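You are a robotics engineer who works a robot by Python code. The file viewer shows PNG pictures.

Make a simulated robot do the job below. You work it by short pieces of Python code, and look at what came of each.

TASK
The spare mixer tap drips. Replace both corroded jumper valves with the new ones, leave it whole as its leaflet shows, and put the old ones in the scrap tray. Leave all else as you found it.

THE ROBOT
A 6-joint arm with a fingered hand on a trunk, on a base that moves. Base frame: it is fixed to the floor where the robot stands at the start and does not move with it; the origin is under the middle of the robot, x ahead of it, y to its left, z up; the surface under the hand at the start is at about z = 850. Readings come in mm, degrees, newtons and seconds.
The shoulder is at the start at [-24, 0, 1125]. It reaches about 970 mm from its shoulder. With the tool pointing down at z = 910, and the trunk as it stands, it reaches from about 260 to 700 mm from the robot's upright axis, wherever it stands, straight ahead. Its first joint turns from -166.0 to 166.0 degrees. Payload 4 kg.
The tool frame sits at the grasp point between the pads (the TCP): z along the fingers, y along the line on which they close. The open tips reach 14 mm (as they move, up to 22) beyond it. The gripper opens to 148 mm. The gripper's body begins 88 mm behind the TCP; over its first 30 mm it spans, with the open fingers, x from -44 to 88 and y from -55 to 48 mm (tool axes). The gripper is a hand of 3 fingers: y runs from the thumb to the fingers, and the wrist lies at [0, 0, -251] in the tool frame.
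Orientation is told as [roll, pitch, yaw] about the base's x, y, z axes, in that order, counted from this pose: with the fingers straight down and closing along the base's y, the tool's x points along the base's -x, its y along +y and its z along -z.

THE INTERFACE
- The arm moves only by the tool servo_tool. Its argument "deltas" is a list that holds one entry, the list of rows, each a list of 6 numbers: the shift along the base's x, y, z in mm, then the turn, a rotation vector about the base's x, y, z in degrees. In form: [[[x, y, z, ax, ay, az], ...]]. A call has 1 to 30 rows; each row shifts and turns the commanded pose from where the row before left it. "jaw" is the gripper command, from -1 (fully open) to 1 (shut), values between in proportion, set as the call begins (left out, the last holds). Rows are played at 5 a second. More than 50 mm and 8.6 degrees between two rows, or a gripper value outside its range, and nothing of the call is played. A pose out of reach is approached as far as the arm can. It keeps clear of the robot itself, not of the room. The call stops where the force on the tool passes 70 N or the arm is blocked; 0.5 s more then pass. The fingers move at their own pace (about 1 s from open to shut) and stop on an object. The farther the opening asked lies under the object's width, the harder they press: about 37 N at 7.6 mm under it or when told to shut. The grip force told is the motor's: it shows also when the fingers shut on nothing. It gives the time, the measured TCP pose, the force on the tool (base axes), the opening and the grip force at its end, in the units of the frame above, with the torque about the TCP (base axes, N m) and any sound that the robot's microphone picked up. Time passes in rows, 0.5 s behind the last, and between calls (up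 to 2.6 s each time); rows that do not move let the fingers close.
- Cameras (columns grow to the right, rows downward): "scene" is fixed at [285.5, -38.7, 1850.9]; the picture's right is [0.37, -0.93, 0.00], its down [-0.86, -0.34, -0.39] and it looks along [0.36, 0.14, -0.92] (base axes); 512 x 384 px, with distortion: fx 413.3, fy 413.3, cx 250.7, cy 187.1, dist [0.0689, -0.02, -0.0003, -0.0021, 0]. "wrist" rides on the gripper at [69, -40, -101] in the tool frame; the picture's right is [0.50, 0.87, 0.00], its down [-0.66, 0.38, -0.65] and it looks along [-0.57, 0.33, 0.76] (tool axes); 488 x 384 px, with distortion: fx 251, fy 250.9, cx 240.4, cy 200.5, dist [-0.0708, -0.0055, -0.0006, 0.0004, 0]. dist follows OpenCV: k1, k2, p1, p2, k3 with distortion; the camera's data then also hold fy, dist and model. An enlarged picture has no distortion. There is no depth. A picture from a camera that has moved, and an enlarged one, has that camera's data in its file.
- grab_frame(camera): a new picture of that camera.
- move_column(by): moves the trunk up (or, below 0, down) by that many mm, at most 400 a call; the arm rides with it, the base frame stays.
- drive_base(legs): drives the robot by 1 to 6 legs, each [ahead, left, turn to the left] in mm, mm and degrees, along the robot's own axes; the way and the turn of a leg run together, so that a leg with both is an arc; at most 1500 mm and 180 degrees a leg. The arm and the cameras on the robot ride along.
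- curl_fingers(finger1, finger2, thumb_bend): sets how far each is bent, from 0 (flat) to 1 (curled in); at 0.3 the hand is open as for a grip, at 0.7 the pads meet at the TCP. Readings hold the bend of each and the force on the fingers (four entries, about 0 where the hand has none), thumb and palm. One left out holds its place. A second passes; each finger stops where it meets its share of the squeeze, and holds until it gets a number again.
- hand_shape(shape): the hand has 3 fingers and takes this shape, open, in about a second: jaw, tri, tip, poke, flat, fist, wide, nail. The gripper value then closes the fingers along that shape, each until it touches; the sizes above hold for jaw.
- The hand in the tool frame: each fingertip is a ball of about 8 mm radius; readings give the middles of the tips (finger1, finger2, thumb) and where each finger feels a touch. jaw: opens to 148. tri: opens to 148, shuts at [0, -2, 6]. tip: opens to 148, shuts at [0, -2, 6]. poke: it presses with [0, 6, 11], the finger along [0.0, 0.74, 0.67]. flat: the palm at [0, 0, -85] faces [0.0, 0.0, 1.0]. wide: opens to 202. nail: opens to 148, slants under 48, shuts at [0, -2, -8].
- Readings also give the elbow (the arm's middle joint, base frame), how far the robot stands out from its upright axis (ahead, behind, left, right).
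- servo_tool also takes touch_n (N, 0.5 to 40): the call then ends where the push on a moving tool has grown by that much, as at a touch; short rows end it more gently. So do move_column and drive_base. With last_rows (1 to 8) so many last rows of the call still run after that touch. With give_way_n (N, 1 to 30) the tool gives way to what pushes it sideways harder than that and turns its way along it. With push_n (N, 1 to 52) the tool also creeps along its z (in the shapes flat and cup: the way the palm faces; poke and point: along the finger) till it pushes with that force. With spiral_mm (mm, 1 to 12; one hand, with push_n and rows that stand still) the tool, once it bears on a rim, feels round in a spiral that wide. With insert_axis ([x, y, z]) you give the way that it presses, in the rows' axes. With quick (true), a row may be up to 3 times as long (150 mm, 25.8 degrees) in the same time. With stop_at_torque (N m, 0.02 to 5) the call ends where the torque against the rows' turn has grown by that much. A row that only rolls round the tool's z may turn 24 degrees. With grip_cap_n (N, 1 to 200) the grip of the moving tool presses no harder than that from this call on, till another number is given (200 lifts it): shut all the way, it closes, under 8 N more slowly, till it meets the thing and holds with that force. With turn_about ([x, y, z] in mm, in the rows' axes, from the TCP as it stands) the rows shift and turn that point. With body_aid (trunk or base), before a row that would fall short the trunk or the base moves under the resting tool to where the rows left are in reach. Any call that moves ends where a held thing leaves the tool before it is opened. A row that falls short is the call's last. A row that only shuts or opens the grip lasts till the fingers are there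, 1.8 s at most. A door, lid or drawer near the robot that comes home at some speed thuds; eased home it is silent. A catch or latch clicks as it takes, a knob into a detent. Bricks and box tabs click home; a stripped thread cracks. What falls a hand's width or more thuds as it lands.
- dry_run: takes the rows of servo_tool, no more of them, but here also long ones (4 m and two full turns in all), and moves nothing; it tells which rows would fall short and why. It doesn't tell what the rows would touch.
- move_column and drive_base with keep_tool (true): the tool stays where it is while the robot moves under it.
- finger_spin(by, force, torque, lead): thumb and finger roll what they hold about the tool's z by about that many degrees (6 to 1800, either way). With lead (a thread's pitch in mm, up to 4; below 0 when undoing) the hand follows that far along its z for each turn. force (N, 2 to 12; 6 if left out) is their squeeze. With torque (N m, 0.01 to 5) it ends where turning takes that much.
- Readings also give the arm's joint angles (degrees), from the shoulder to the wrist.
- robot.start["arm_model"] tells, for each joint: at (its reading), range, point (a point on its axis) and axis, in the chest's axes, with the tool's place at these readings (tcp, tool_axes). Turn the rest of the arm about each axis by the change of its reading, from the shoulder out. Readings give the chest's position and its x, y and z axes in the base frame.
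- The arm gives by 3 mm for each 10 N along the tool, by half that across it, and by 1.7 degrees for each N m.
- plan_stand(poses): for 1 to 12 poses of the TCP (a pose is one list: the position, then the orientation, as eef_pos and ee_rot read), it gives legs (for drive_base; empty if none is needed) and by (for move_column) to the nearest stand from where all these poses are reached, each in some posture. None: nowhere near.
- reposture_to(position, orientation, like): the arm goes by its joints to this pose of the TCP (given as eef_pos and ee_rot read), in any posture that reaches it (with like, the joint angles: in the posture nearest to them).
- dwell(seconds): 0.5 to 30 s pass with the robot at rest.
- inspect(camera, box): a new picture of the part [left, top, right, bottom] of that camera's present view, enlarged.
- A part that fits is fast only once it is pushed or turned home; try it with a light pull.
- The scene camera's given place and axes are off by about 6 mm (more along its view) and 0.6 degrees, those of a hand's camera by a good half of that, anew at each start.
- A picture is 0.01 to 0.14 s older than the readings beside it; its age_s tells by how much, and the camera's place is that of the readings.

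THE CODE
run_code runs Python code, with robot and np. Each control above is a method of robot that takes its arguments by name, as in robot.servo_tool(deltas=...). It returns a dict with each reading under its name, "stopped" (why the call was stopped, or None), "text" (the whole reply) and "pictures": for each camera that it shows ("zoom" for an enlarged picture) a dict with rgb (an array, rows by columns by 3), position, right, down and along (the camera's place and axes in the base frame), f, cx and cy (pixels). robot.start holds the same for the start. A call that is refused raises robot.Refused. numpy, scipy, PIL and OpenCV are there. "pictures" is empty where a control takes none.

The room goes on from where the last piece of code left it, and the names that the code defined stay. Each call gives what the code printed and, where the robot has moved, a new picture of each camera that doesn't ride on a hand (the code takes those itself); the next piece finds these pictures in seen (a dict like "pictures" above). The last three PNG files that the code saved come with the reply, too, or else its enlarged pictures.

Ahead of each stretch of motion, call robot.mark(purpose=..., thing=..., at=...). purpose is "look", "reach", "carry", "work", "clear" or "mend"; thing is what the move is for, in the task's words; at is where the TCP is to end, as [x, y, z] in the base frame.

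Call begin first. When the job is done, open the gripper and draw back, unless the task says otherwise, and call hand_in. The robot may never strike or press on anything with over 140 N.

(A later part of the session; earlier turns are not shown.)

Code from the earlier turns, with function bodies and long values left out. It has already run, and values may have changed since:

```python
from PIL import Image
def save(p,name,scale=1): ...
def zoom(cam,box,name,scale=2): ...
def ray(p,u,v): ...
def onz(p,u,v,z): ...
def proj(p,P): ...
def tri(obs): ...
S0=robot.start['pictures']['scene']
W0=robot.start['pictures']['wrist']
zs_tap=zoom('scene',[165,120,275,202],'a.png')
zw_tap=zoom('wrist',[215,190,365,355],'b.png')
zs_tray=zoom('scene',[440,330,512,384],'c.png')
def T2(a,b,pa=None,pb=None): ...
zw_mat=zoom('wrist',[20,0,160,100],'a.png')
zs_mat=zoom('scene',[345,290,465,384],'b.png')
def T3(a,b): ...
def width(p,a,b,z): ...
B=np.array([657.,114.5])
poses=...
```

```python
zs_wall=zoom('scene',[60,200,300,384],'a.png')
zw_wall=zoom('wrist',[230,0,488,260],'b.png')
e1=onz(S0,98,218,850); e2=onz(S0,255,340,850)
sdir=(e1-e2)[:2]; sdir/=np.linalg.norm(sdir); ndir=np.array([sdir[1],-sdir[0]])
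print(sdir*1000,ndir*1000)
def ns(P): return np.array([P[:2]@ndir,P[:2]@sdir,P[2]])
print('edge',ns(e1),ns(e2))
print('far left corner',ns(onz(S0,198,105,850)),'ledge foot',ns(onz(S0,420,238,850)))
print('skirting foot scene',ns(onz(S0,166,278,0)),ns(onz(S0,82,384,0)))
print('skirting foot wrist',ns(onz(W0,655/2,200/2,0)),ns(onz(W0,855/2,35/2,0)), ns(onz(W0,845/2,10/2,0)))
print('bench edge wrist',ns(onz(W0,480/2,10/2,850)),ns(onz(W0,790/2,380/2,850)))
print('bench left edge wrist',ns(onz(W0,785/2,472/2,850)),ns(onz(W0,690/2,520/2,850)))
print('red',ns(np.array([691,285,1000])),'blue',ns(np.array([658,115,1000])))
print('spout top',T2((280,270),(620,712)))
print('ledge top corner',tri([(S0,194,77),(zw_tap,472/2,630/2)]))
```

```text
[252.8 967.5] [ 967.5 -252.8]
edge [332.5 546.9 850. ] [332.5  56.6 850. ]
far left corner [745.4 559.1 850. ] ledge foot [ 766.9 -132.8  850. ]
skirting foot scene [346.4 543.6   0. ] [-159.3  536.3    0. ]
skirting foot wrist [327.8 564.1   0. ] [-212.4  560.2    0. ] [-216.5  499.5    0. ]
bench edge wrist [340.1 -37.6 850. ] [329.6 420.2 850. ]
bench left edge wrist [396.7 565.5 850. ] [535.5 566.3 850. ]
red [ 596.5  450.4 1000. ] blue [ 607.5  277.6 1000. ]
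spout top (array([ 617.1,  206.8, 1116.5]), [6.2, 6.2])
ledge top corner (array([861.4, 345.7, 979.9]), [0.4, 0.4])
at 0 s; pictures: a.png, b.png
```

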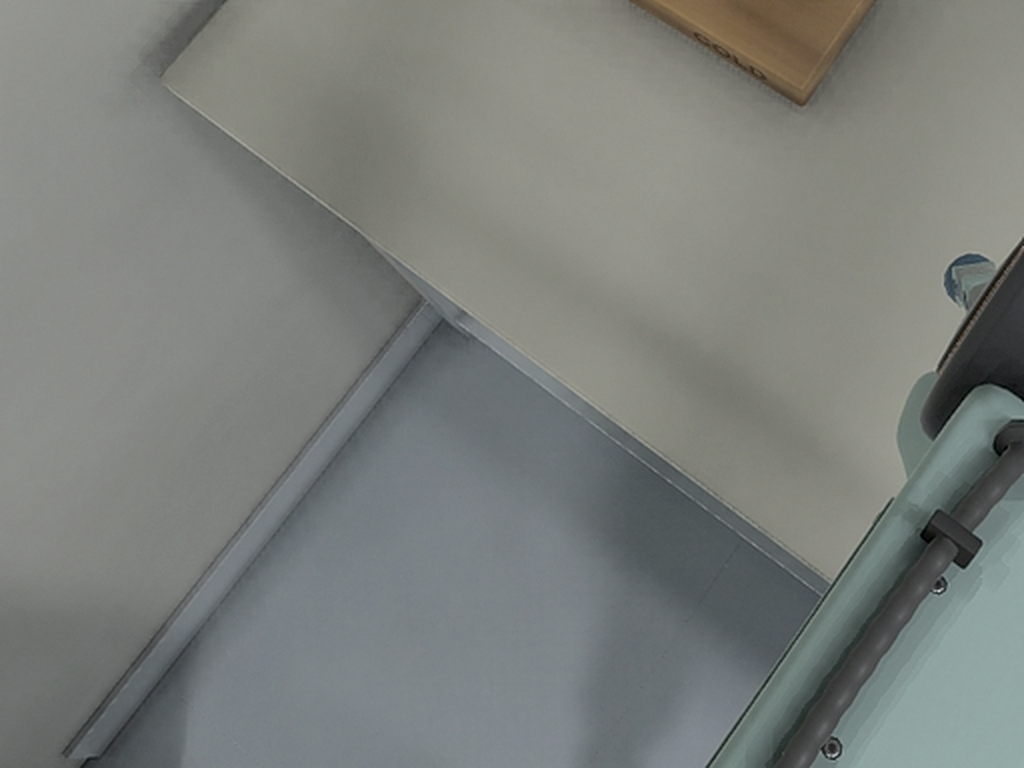

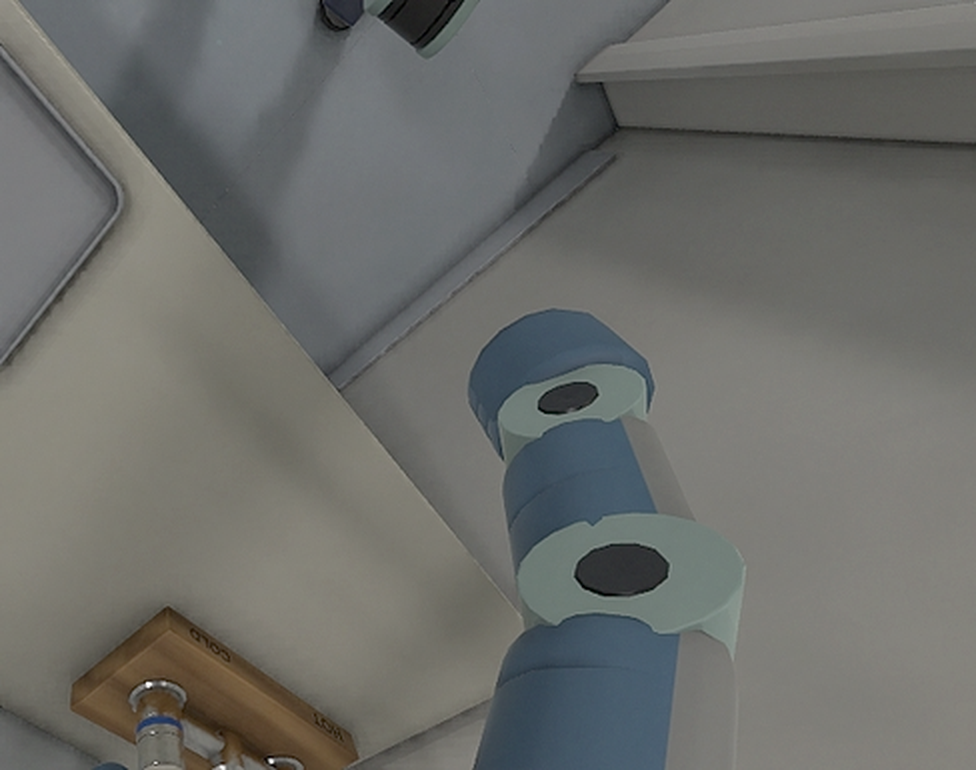

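```python
for n,(u,v) in dict(jut_corner=(577,78),jut_foot=(600,83),wall=(618,127),jut2=(612,44),jut3=(665,2),wheel=(430,55),caster=(335,25)).items():
    P=onz(zw_wall,u/2,v/2,0); print(n,P,ns(P))
P0=np.array(robot.start['eef_pos'])
def reach(P,rv=(0,0,0)):
    t=robot.dry_run(deltas=[[[*(np.array(P)-P0),*rv]]])['text'].split('\n')[0]
    return t[:150]
for z in (880,950,1020,1080,1150):
    print(z,reach([800*np.cos(.2),800*np.sin(.2),z]))
for z in (900,950):
    print(z,reach([800*np.cos(1.),-800*np.sin(1.),z]))
print(robot.plan_stand(poses=[[691,285,1070,0,0,-71],[691,285,945,0,0,-71]])['text'])
```

```text
jut_corner [-73.5 480.7   0. ] [-192.7  446.5    0. ]
jut_foot [-88.2 517.7   0. ] [-216.2  478.6    0. ]
wall [-70.6 594.9   0. ] [-218.7  557.7    0. ]
jut2 [-124.2  490.9    0. ] [-244.3  443.6    0. ]
jut3 [-190.3  515.4   -0. ] [-314.4  450.5   -0. ]
wheel [ 24.2 259.    0. ] [-42.  256.7   0. ]
caster [ 73.2 108.4   0. ] [ 43.4 123.4   0. ]
880 would fall short: row 1 (row 1: the arm is stretched; short by 127.0 mm and 0.0 degrees; no clear posture reaches the last pose from here; it does wit
950 would fall short: row 1 (row 1: the arm is stretched; short by 129.0 mm and 0.0 degrees; no clear posture reaches the last pose from here; it does wit
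1020 would fall short: row 1 (row 1: the arm is stretched; short by 137.0 mm and 0.0 degrees; no clear posture reaches the last pose from here; it does wit
1080 would fall short: row 1 (row 1: the arm is stretched; short by 151.0 mm and 0.0 degrees; no clear posture reaches the last pose from here; it does wit
1150 would fall short: row 1 (row 1: the arm is stretched; short by 168.0 mm and 0.0 degrees; no clear posture reaches the last pose from here; it does wit
900 would fall short: row 1 (row 1: the arm is stretched; short by 120.0 mm and 0.0 degrees; no clear posture reaches the last pose from here; it does wit
950 would fall short: row 1 (row 1: the arm is stretched; short by 122.0 mm and 0.0 degrees; no clear posture reaches the last pose from here; it does wit
legs: [[75.0, 150.0, 0.0]]
by: 0.0
at 0 s; pictures: scene
```

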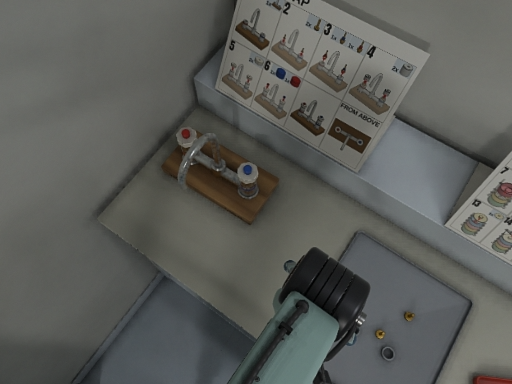

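```python
for ps in ([[691,285,950,0,0,-71],[400,-530,900,0,0,-60]],
           [[691,285,1040,0,0,-71],[400,-530,900,-15,-8,-60]],
           [[691,285,1070,0,0,-71],[400,-530,900,-20,-10,-60]],
           [[700,-180,950,0,0,0]],[[730,-190,950,0,0,0]],[[760,-200,950,0,0,0]],[[790,-210,950,0,0,0]],[[820,-210,950,0,0,0]],[[850,-220,950,0,0,0]]):
    print(ps,robot.plan_stand(poses=ps)['text'].replace('\n',' '))
zw_base=zoom('wrist',[270,0,400,60],'a.png')
```

```text
[[691, 285, 950, 0, 0, -71], [400, -530, 900, 0, 0, -60]] legs: [[75.0, 0.0, 0.0], [0.0, 0.0, -60.0]] by: 0.0
[[691, 285, 1040, 0, 0, -71], [400, -530, 900, -15, -8, -60]] legs: [[75.0, 75.0, 0.0], [0.0, 0.0, -30.0]] by: 0.0
[[691, 285, 1070, 0, 0, -71], [400, -530, 900, -20, -10, -60]] legs: [[75.0, 75.0, 0.0], [0.0, 0.0, 90.0]] by: 0.0
[[700, -180, 950, 0, 0, 0]] legs: [[75.0, 0.0, 0.0]] by: 0.0
[[730, -190, 950, 0, 0, 0]] legs: [[75.0, 0.0, 0.0], [0.0, 0.0, 90.0]] by: 0.0
[[760, -200, 950, 0, 0, 0]] legs: None by: None
[[790, -210, 950, 0, 0, 0]] legs: None by: None
[[820, -210, 950, 0, 0, 0]] legs: None by: None
[[850, -220, 950, 0, 0, 0]] legs: None by: None
at 0 s; pictures: scene, a.png
```

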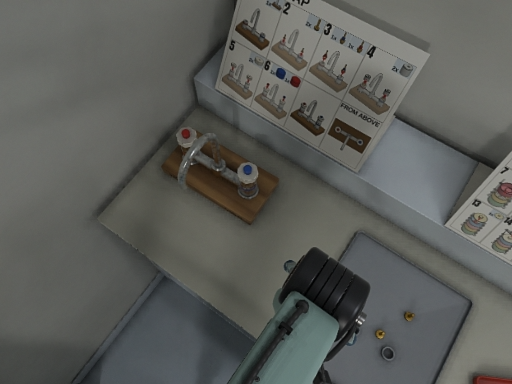

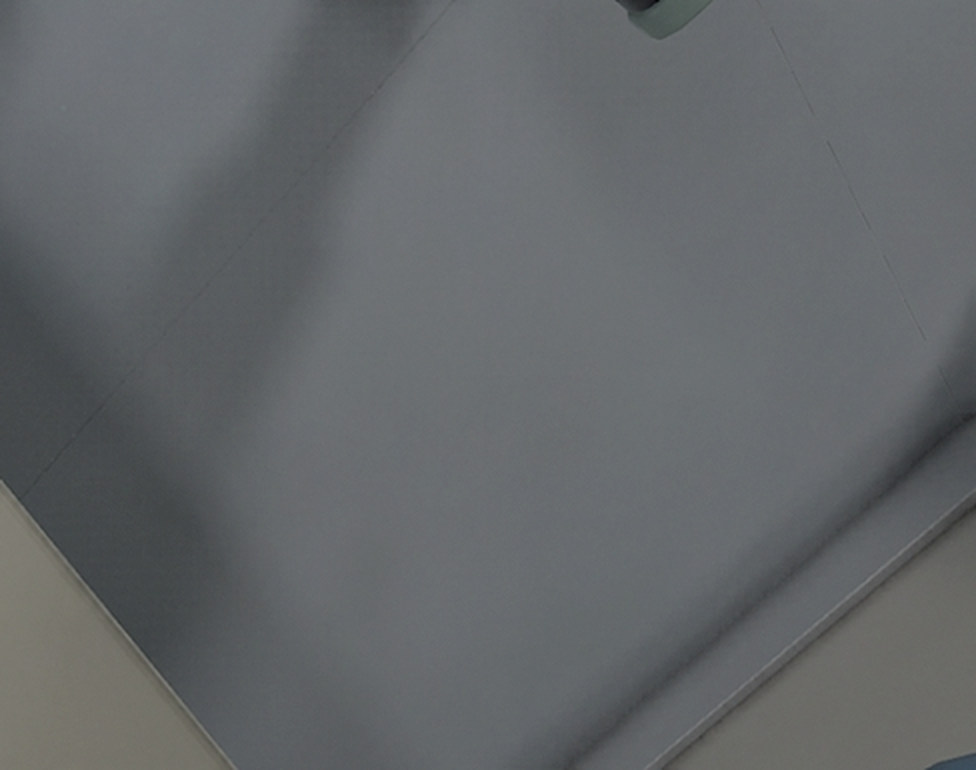

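```python
from scipy.spatial.transform import Rotation as Rot
LOG=[]
def show(r,full=False):
    global R
    R=r; LOG.append(r)
    if full: print(r['text']); return r
    print('t',r['time'],'pos',r['eef_pos'],'rot',r['ee_rot'],'F',r['ft_force'],'T',r['ft_torque'],'open',r['opening'],'grip',r['finger_force'],'stopped',r['stopped'])
    known=('time','eef_pos','ee_rot','ft_force','ft_torque','opening','finger_force','shape','bend','finger forces','fingertips','joint angles','elbow','trunk travel','robot x','stands out','chest')
    for l in r['text'].split('\n'):
        if not l.startswith(known): print('   >',l)
    return r
robot.mark(purpose='reach',thing='cold button of the mixer tap',at=[466,4,1160])
show(robot.drive_base(legs=[[88,90,0]]),True)
W1=robot.grab_frame(camera='wrist')['pictures']['wrist']; save(W1,'a.png',2)
def tapbox(p,P,h=70):
    u,v=proj(p,P); return [max(0,int(u-h*1.27)),max(0,int(v-h)),min(488,int(u+h*1.27)),min(384,int(v+h))]
zw1=zoom('wrist',tapbox(W1,[670,190,970],85),'b.png')
zw1m=zoom('wrist',[0,0,130,100],'c.png')
```

```text
time: 2.0
eef_pos: [465.4, 1.4, 1160.6]
ee_rot: [0.0, 0.0, -0.2]
ft_force: [0.0, -0.2, 0.1]
ft_torque: [-0.03, -0.02, 0.02]
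opening: 147.9
finger_force: 0.0
shape: jaw
bend: [0.3, 0.3, 0.3]
finger forces: [0.1, 0.1, 0.0, 0.1, 0.0, 0.0]
fingertips: [[70.9, 41.5, 6.4], [-71.0, 40.3, 6.0], [-0.2, -82.0, 6.4]]
joint angles: [13.6, -2.0, 0.0, 104.7, 1.9, 69.9, -104.1]
elbow: [138.2, 87.5, 1494.4]
trunk travel left (down, up): [-275.0, 42.0]
robot x, y, heading: [90.2, 88.7, 0.2]
stands out: [460.0, 278.0, 345.0, 260.0]
chest position: [34.7, 90.7, 1128.9]
chest axes: [[0.9912, -0.0017, -0.132], [0.0018, 1.0, 0.0003], [0.132, -0.0005, 0.9912]]
at 2 s; pictures: scene, a.png, b.png, c.png
```

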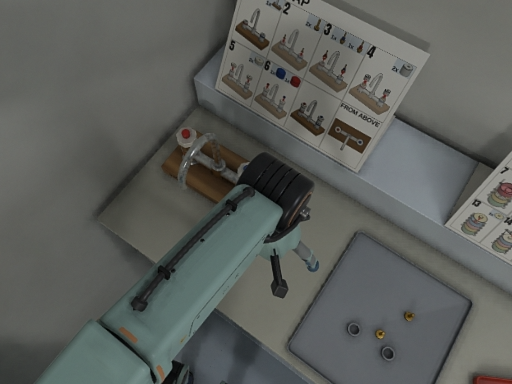

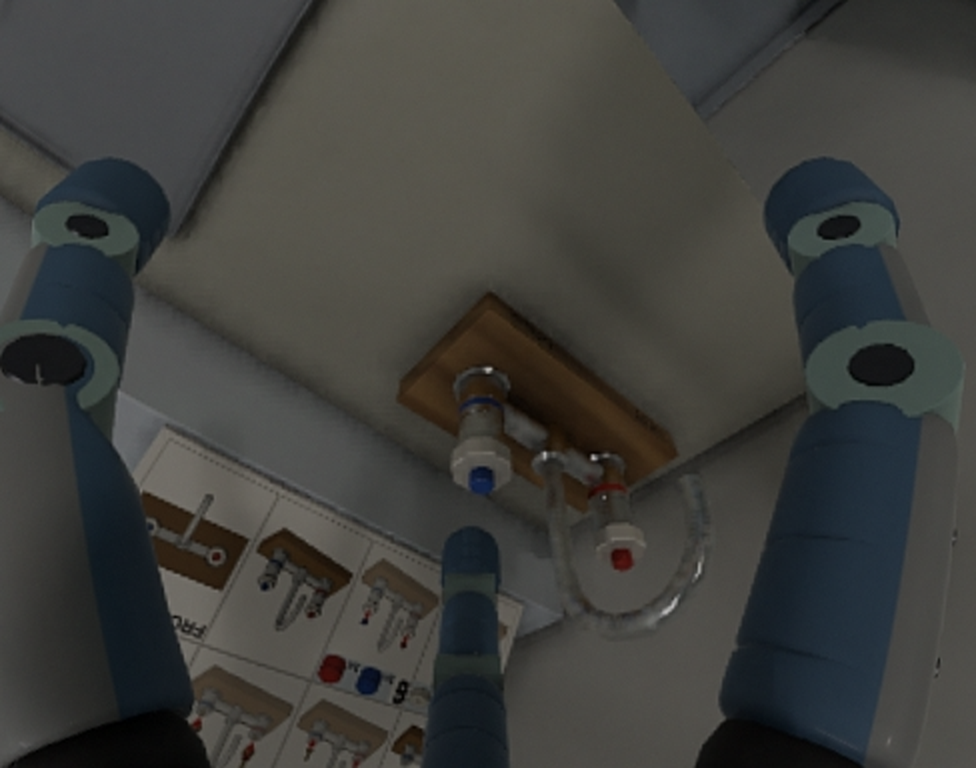

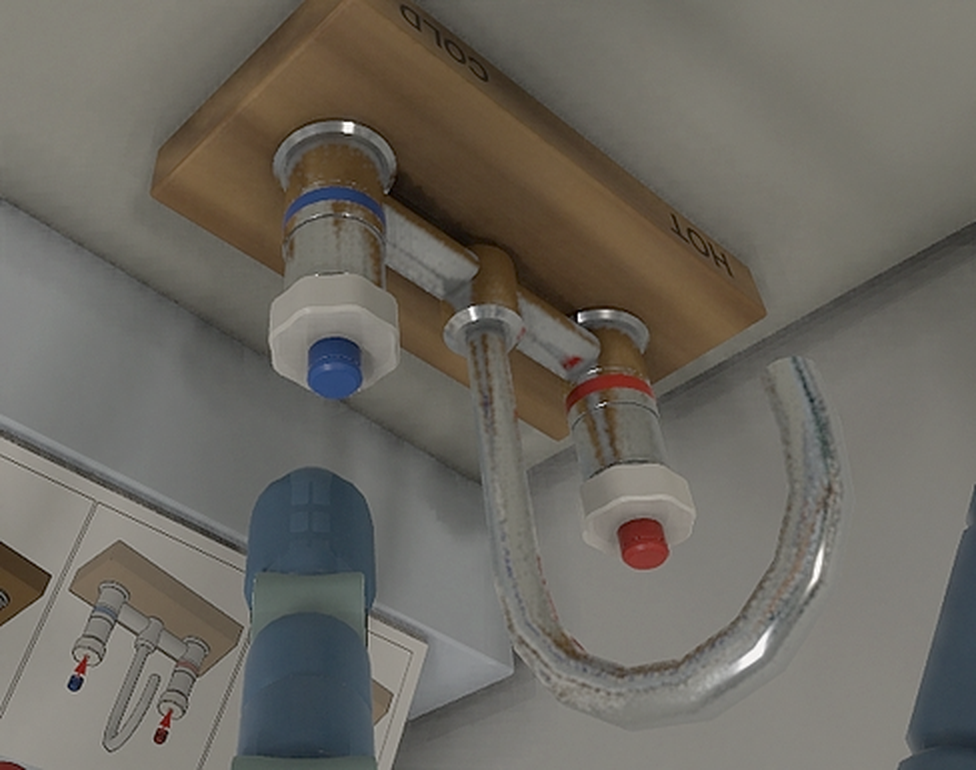

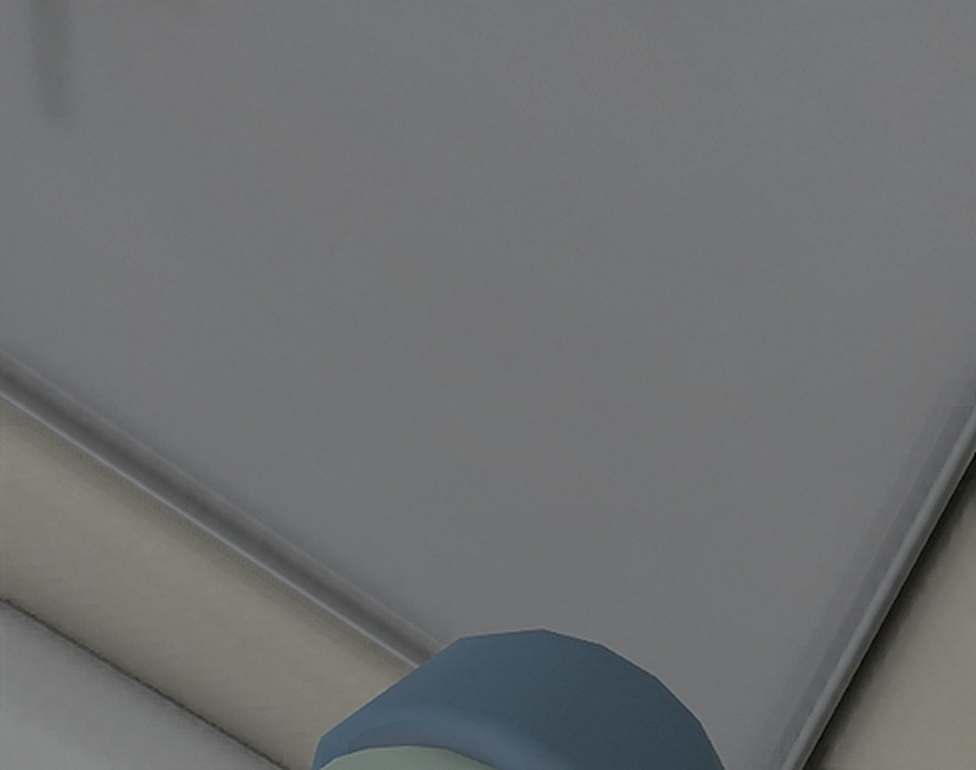

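```python
def jawv(w): return float(np.clip(1-2*w/148,-1,1))
def Rof(e): return Rot.from_euler('xyz',e,degrees=True)
def rows_path(pts,rot=None,vmax=42,rad=45,start=None,rstart=None,rotspan=(0,1),acc=16):
    p0=np.array(R['eef_pos'] if start is None else start,float)
    P=[p0]+[np.array(p,float) for p in pts]
    dense=[P[0]]
    for i in range(1,len(P)-1):
        a,b,c=P[i-1],P[i],P[i+1]
        la=np.linalg.norm(b-a); lc=np.linalg.norm(c-b)
        ra=min(rad,la*(0.5 if i>1 else 0.6)); rc=min(rad,lc*(0.5 if i<len(P)-2 else 0.6))
        s=b+(a-b)/la*ra; e=b+(c-b)/lc*rc
        for t in np.linspace(0,1,12): dense.append((1-t)**2*s+2*t*(1-t)*b+t*t*e)
    dense.append(P[-1]); dense=np.array(dense)
    L=np.r_[0,np.cumsum(np.linalg.norm(np.diff(dense,axis=0),axis=1))]
    r0=Rof(R['ee_rot'] if rstart is None else rstart)
    rv=np.zeros(3) if rot is None else (Rof(rot)*r0.inv()).as_rotvec(degrees=True)
    for n in range(1,61):
        k=np.arange(n); w=np.minimum(np.minimum((k+.6)*acc,(n-k-.4)*acc),vmax)
        if w.sum()<L[-1]: continue
        f=np.r_[0,np.cumsum(w)]/w.sum()
        g=np.clip((f-rotspan[0])/(rotspan[1]-rotspan[0]),0,1)
        if np.diff(g).max()*np.linalg.norm(rv)<=8.3: break
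    Q=np.stack([np.interp(f*L[-1],L,dense[:,j]) for j in range(3)],1)
    return [[*map(float,dq),*map(float,rv*dg)] for dq,dg in zip(np.diff(Q,axis=0),np.diff(g))]
def go(pts,rot=None,w=None,vmax=42,rad=45,rotspan=(0,1),acc=16,start=None,**kw):
    rows=rows_path(pts,rot,vmax,rad,start=start,rotspan=rotspan,acc=acc)
    if w is not None: kw['jaw']=jawv(w)
    while rows:
        r=show(robot.servo_tool(deltas=[rows[:30]],**kw)); rows=rows[30:]
        if r['stopped']: break
    return r
def wz(P,name,h=45,scale=2):
    p=robot.grab_frame(camera='wrist')['pictures']['wrist']
    return zoom('wrist',tapbox(p,P,h),name,scale)
print(T2((336,420),(335,376),zw_tap,zw1),T2((595,546),(646,554),zw_tap,zw1))
robot.mark(purpose='reach',thing='cold button of the mixer tap',at=[657,114,1055])
show(robot.hand_shape(shape='tip'))
go([[640,105,1095],[657,114,1055]],rot=[0,0,-11],w=60); print(R['text'])
W2=robot.grab_frame(camera='wrist')['pictures']['wrist']; save(W2,'a.png',2)
zw2=wz([657,114,980],'b.png',70)
```

```text
(array([ 656.6,  112.8, 1012. ]), [0.4, 0.4]) (array([ 696.7,  290.5, 1007.4]), [0.2, 0.2])
t 2.9 pos [465.7, 1.8, 1160.5] rot [0.0, 0.0, -0.2] F [-0.3, 0.4, -0.2] T [0.02, 0.0, 0.0] open 147.9 grip 0.1 stopped None
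t 5.1 pos [656.3, 113.0, 1055.8] rot [0.1, -0.2, -10.5] F [-0.4, -0.2, 0.4] T [0.01, 0.01, -0.02] open 57.6 grip 0.1 stopped None
   > joints allow a turn about the tool's z of: [250.0, -90.0]
time: 5.1
eef_pos: [656.3, 113.0, 1055.8]
ee_rot: [0.1, -0.2, -10.5]
ft_force: [-0.4, -0.2, 0.4]
ft_torque: [0.01, 0.01, -0.02]
opening: 57.6
finger_force: 0.1
shape: tip
bend: [0.55, 0.55, 0.54]
finger forces: [0.0, 0.0, 0.1, 0.0, 0.0, 0.0]
fingertips: [[31.6, 18.2, 5.3], [-31.6, 18.4, 4.6], [0.4, -37.3, 6.3]]
joint angles: [-2.5, 29.7, 0.0, 74.7, -0.4, 67.8, -76.8]
elbow: [320.6, 101.5, 1399.8]
joints allow a turn about the tool's z of: [250.0, -90.0]
trunk travel left (down, up): [-275.0, 42.0]
robot x, y, heading: [90.4, 88.8, 0.2]
stands out: [639.0, 278.0, 345.0, 260.0]
chest position: [35.1, 91.1, 1128.9]
chest axes: [[0.9912, -0.0018, -0.1322], [0.0018, 1.0, 0.0], [0.1322, -0.0002, 0.9912]]
at 5 s; pictures: scene, a.png, b.png
```

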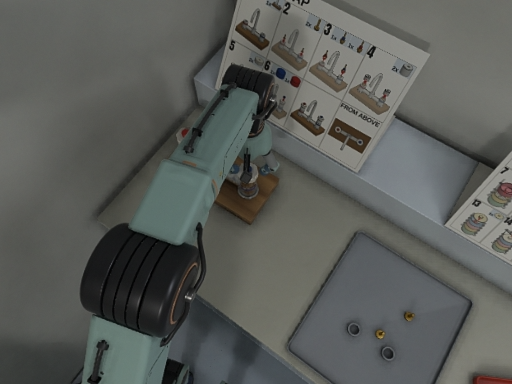

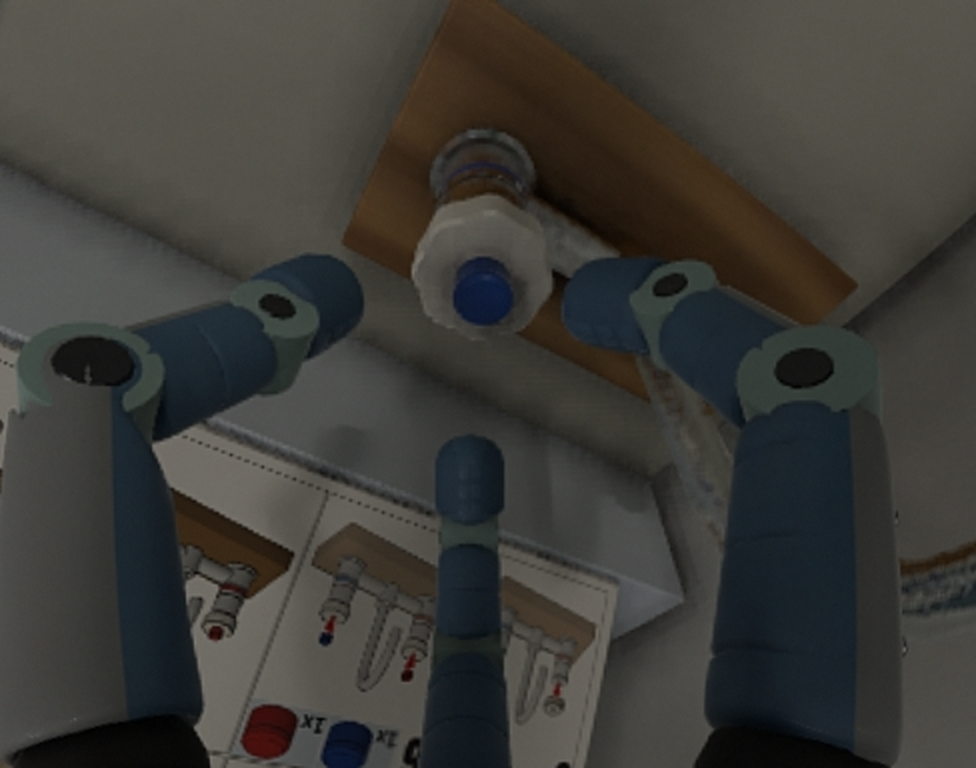

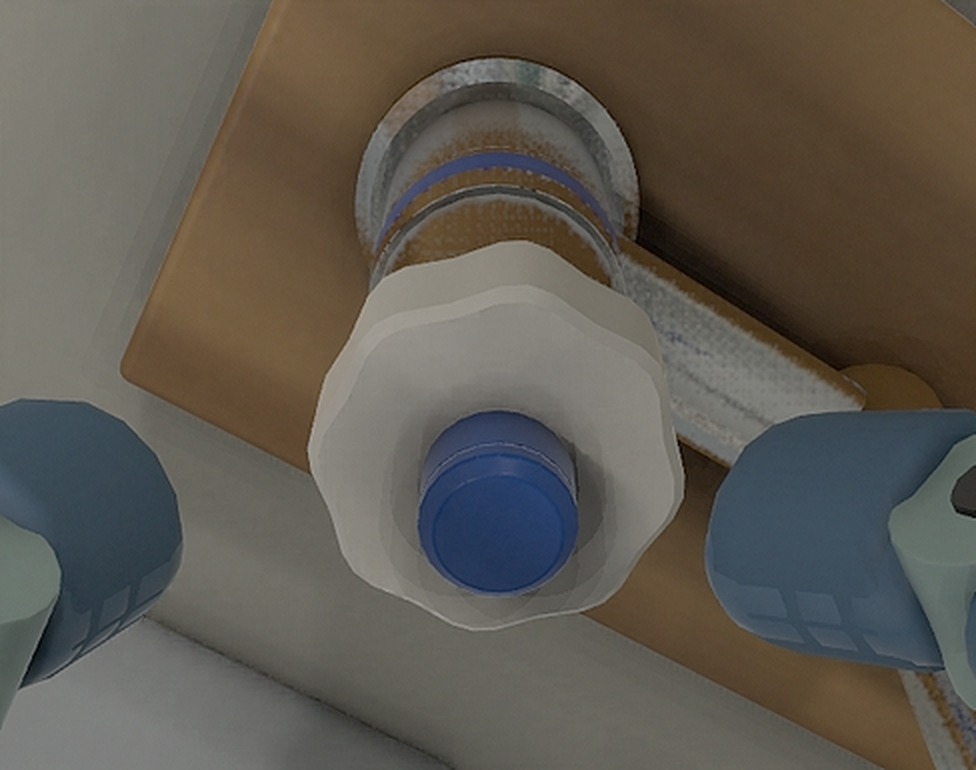

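```python
X,e=tri([(zw_tap,168,210),(zw1,167.5,188),(zw2,499/2,531/2)]); print(X,e)
print(tri([(zs_tap,767/2,453/2),(zw2,499/2,531/2)]))
def tool2base(r,p): 
    M=Rof(r['ee_rot']).as_matrix()@np.diag([-1,1,-1.]); return np.array(r['eef_pos'])+M@np.array(p)
for t in R['fingertips']: print(proj(W2,tool2base(R,t))*2)
from PIL import ImageDraw
def overlay(p,circs,name,scale=2,pts=()):
    a=np.clip((p['rgb']/255.)**0.7*255*1.1,0,255).astype(np.uint8)
    im=Image.fromarray(a).resize((a.shape[1]*scale,a.shape[0]*scale),Image.LANCZOS); d=ImageDraw.Draw(im)
    for (x,y,z,rad) in circs:
        for t in np.linspace(0,2*np.pi,48,endpoint=False):
            u,v=proj(p,[x+rad*np.cos(t),y+rad*np.sin(t),z])*scale; d.ellipse([u-1,v-1,u+1,v+1],fill=(0,255,0))
    for P in pts:
        u,v=proj(p,P)*scale; d.ellipse([u-2,v-2,u+2,v+2],fill=(255,255,0))
    im.save(name)
x,y,z=X
cs=[(x,y,z,8),(x,y,z-14,9.5),(x,y,z-16,24.5),(x,y,z-31,24.5),(x,y,z-70,20.5),(x,y,z-115,26)]
overlay(zw2,cs,'a.png'); overlay(zw1,cs,'b.png'); overlay(zw_tap,cs,'c.png')
```

```text
[ 661.2  116.  1008.1] [0.7, 0.7, 0.5]
(array([ 645.7,  111.4, 1036.6]), [0.5, 0.5])
[610.6 303.5]
[479.5 462.4]
[343.4 299.6]
at 5 s; pictures: a.png, b.png, c.png
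```

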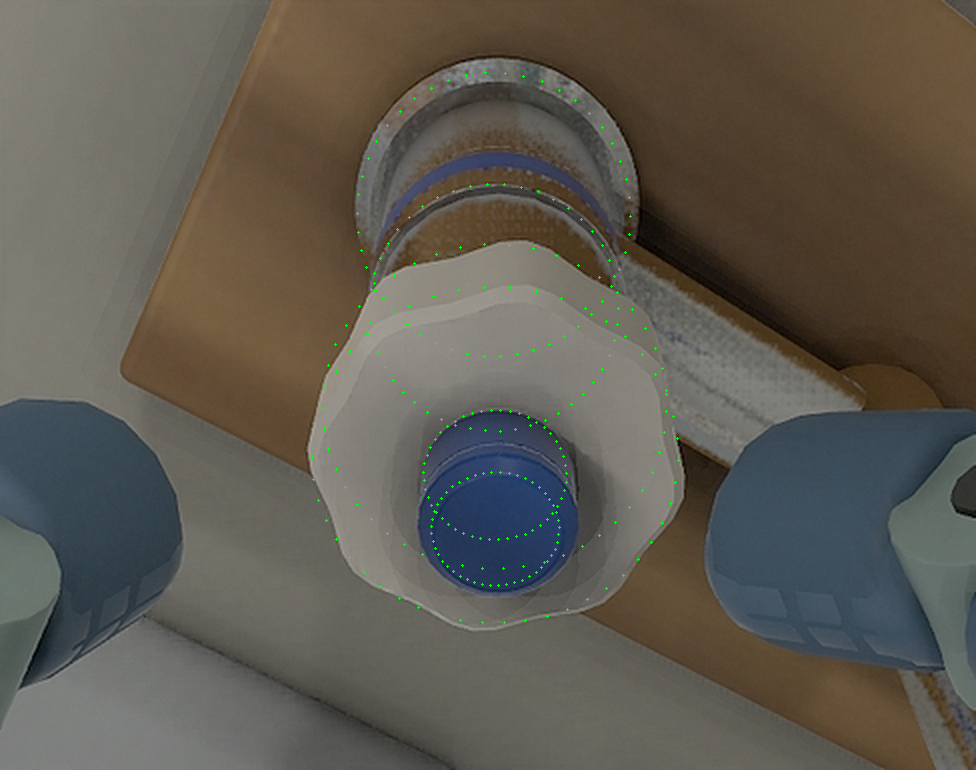

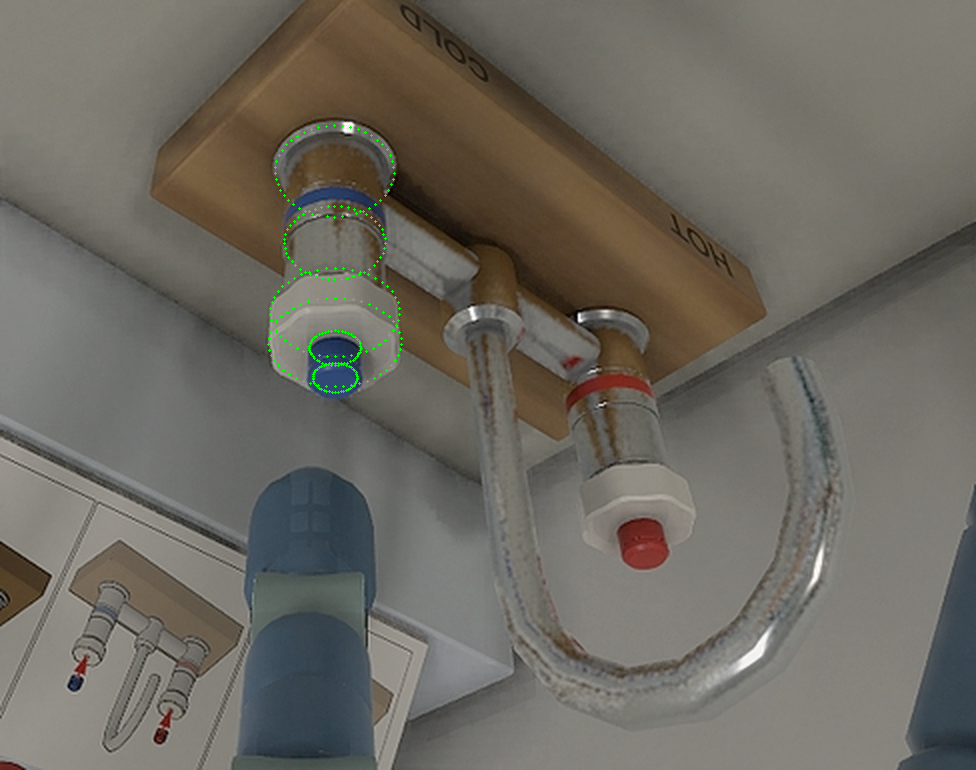

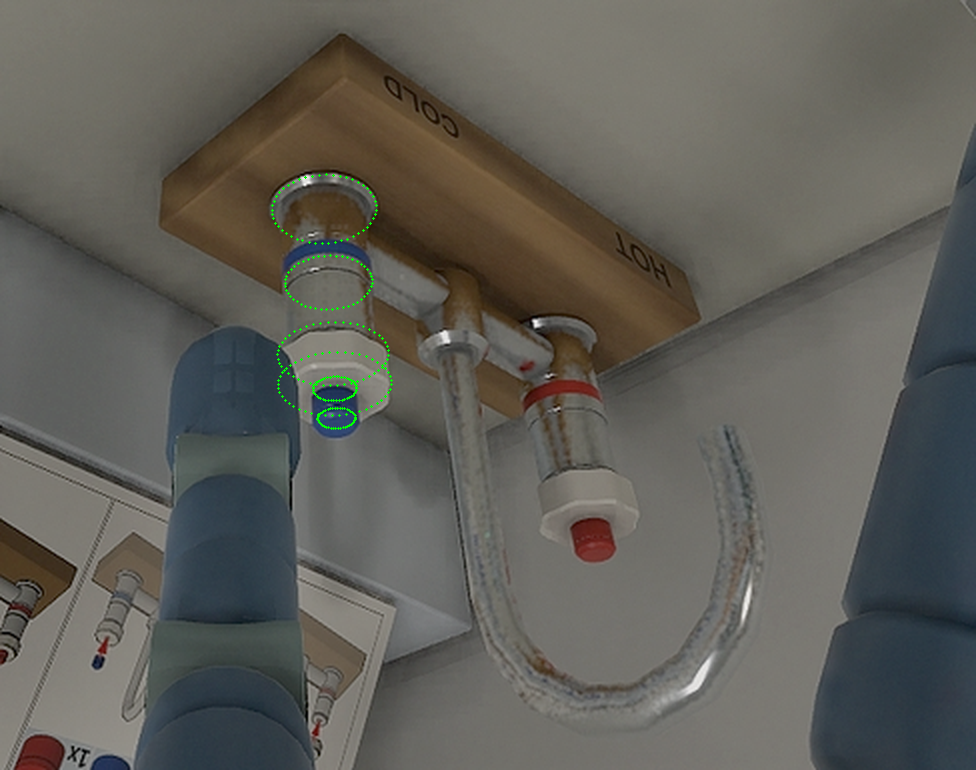

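```python
from scipy.optimize import least_squares
def corr(p,c):
    q=dict(p); A=np.stack([p['right'],p['down'],p['along']],1)
    q['position']=np.array(p['position'])+A@np.array(c[:3])
    if len(c)>3:
        A=A@Rot.from_rotvec(np.radians(c[3:6])).as_matrix(); q['right'],q['down'],q['along']=A.T
    return q
def edge_d(p,C,u,v):
    o,d=ray(p,u,v); w=C-o; return np.linalg.norm(w-d*(w@d))
r0=robot.start; r2=R
obs=[(W0,r0,0,(765,215)),(W0,r0,2,(170,215)),(W2,r2,0,(564,305)),(W2,r2,2,(363,295)),(W0,r0,1,(470,527)),(W2,r2,1,(469,435))]
sym=[(W0,r0,1,(442,560),(498,560)),(W2,r2,1,(435,475),(503,475))]
def res(x):
    out=[]
    for p,r,i,(u,v) in obs: out.append(edge_d(corr(p,x[:3]),tool2base(r,r['fingertips'][i]),u/2,v/2)-x[3])
    for p,r,i,a,b in sym:
        C=tool2base(r,r['fingertips'][i]); q=corr(p,x[:3]); out.append((edge_d(q,C,a[0]/2,a[1]/2)-edge_d(q,C,b[0]/2,b[1]/2))/2)
    return out
s=least_squares(res,[0,0,0,8]); print(np.round(s.x,2).tolist(),np.round(s.fun,2).tolist())
CW=s.x[:3]
print(tri([(corr(zw_tap,CW),168,212),(corr(zw1,CW),167.5,190),(corr(zw2,CW),499/2,531/2)]))
print(tri([(corr(zw_tap,CW),595/2,549/2),(corr(zw1,CW),646/2,556/2)]))
```

```text
[3.71, -1.4, 9.89, 9.83] [1.13, -0.72, -0.88, 0.69, -0.86, 0.64, 0.83, -0.73]
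(array([ 663.4,  121.2, 1002.3]), [0.6, 0.7, 0.2])
(array([ 696.8,  293.1, 1002.3]), [0.3, 0.3])
at 5 s; pictures: none, as the robot has not moved
```

```python
CW=np.array([3.2,0,0])
robot.mark(purpose='reach',thing='cold button of the mixer tap',at=[658.5,118,1011])
go([[658.5,118,1028]],rot=[0,0,-11],w=31); print(R['fingertips'])
r3=R
zw3=wz([658.5,118,1010],'a.png',60)
print(tri([(corr(zw_tap,CW),168,212),(corr(zw1,CW),167.5,190),(corr(zw2,CW),499/2,531/2)]))
overlay(corr(zw3,CW),[(658.5,118,1010,8)],'b.png',pts=[tool2base(R,t) for t in R['fingertips']])
```

```text
t 6.1 pos [658.4, 118.9, 1027.5] rot [-0.3, 0.2, -11.1] F [-0.5, -0.3, 0.2] T [-0.01, 0.03, 0.03] open 27.2 grip 0.0 stopped None
   > joints allow a turn about the tool's z of: [240.0, -90.0]
[[9.4, 4.4, 0.1], [-8.2, 4.6, -0.4], [0.1, -15.3, 1.4]]
(array([ 659.1,  118.5, 1010.3]), [0.8, 0.7, 0.6])
at 6 s; pictures: scene, a.png, b.png
```

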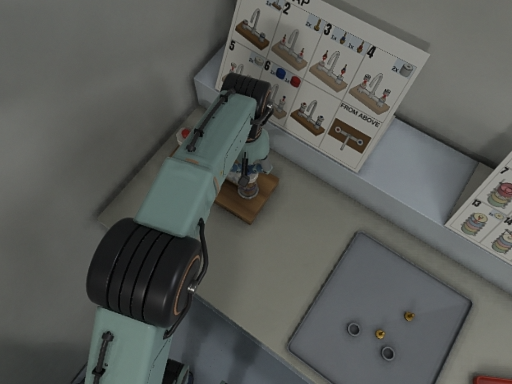

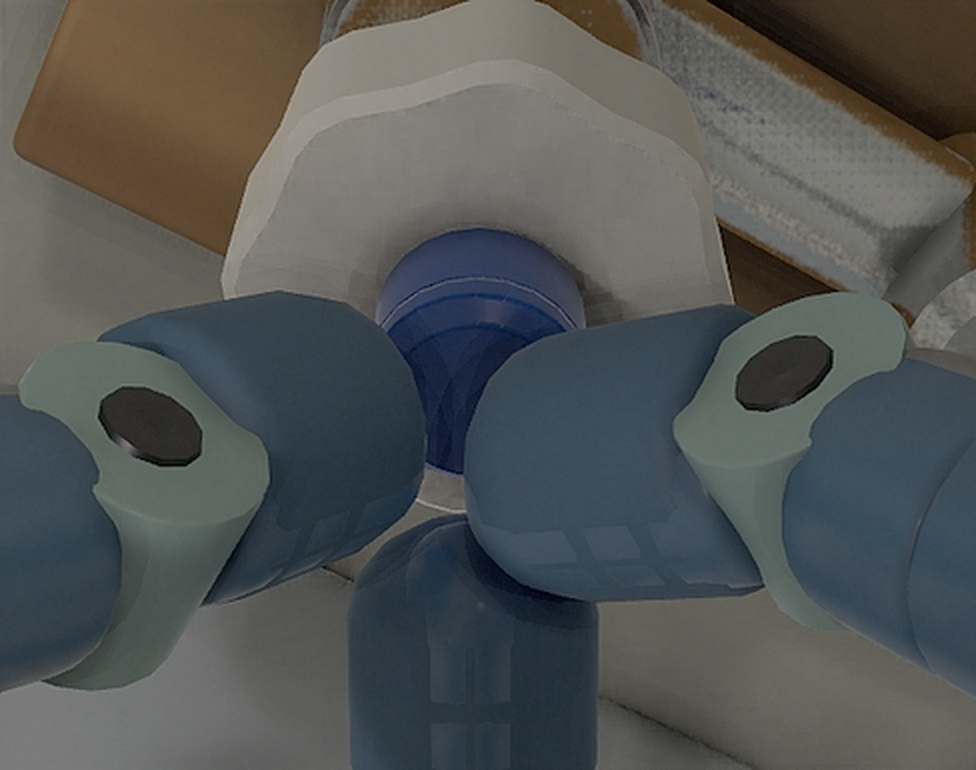

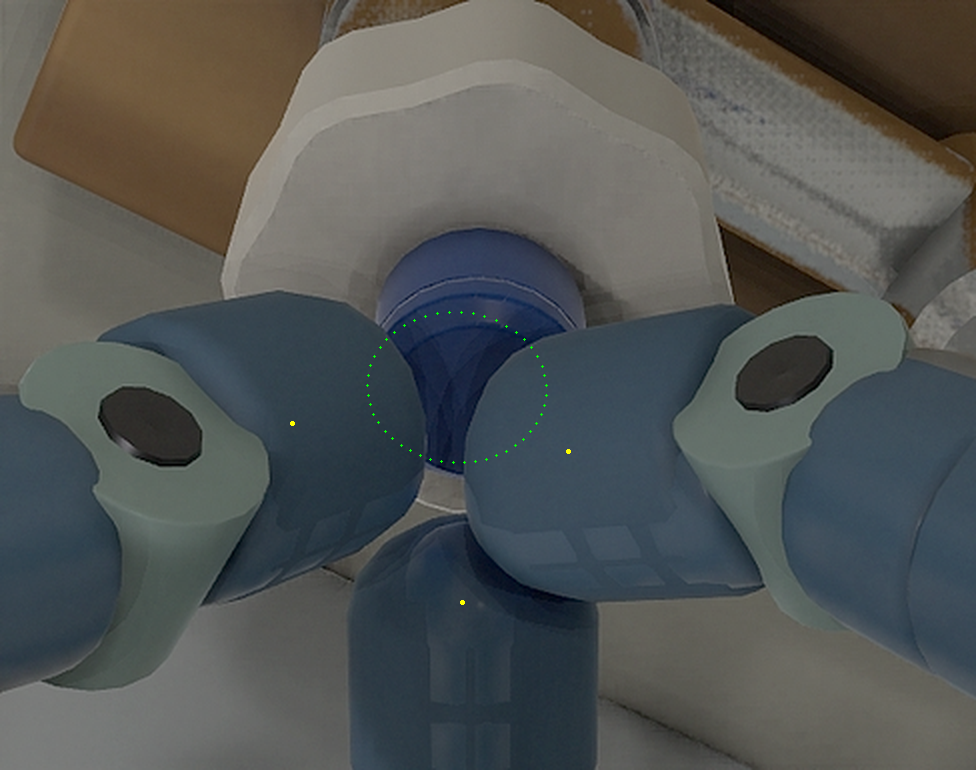

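```python
print(R['text'])
g=robot.grab_frame(camera='wrist'); print(g['text']); print(g.keys())
q=dict(g['pictures']['wrist']); q['rgb']=np.clip((q['rgb']/255.)**0.7*280,0,255); save(q,'a.png',2)
zoom('scene',[215,130,300,200],'b.png')
```

```text
time: 6.1
eef_pos: [658.4, 118.9, 1027.5]
ee_rot: [-0.3, 0.2, -11.1]
ft_force: [-0.5, -0.3, 0.2]
ft_torque: [-0.01, 0.03, 0.03]
opening: 27.2
finger_force: 0.0
shape: tip
bend: [0.71, 0.71, 0.63]
finger forces: [0.0, 0.0, 0.0, 0.0, 0.1, 0.0]
fingertips: [[9.4, 4.4, 0.1], [-8.2, 4.6, -0.4], [0.1, -15.3, 1.4]]
joint angles: [-3.1, 31.8, 0.0, 75.6, -0.7, 65.3, -75.7]
elbow: [330.2, 104.0, 1390.8]
joints allow a turn about the tool's z of: [240.0, -90.0]
trunk travel left (down, up): [-275.0, 42.0]
robot x, y, heading: [90.4, 88.8, 0.2]
stands out: [629.0, 278.0, 345.0, 260.0]
chest position: [35.0, 91.1, 1128.9]
chest axes: [[0.9912, -0.0018, -0.1321], [0.0018, 1.0, 0.0], [0.1321, -0.0003, 0.9912]]
taken
dict_keys(['stopped', 'text', 'taken', 'pictures'])
at 6 s; pictures: a.png, b.png
```

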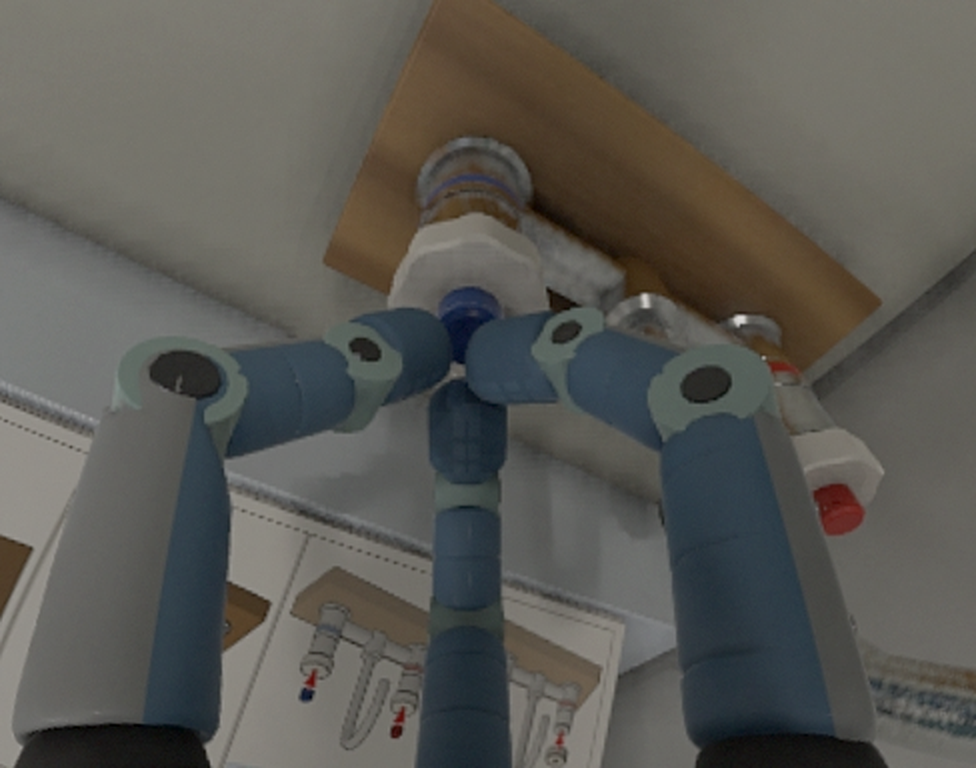

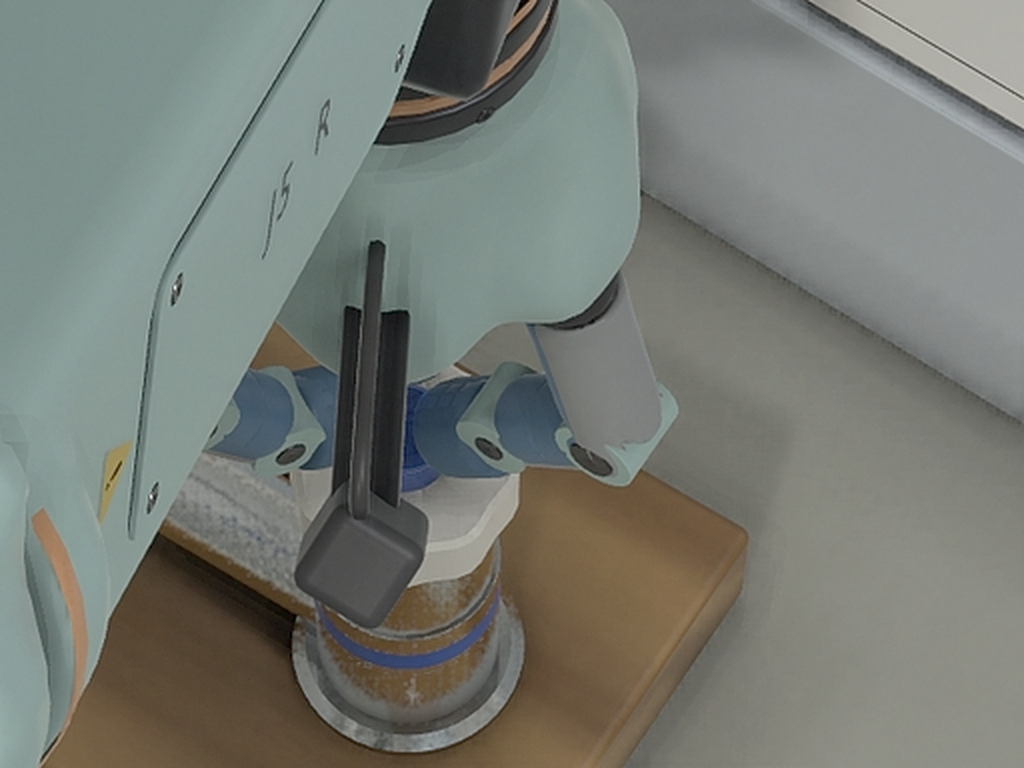

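```python
show(robot.servo_tool(deltas=[[[-0.5,1.0,0,0,0,0]]],jaw=jawv(42))); print(R['bend'],R['fingertips'])
r4=R
zw4=wz([658.5,118,1010],'a.png',60)
overlay(corr(zw4,CW),[(658.5,118,1010,8)],'b.png',pts=[tool2base(R,t) for t in R['fingertips']])
```

```text
t 6.7 pos [658.6, 120.2, 1027.0] rot [-0.3, 0.2, -11.1] F [-0.4, 0.1, -0.3] T [-0.02, 0.02, 0.01] open 41.8 grip 0.1 stopped None
   > joints allow a turn about the tool's z of: [240.0, -90.0]
[0.59, 0.59, 0.58] [[25.3, 14.3, 5.8], [-25.2, 14.3, 6.2], [0.5, -29.8, 7.0]]
at 7 s; pictures: scene, a.png, b.png
```

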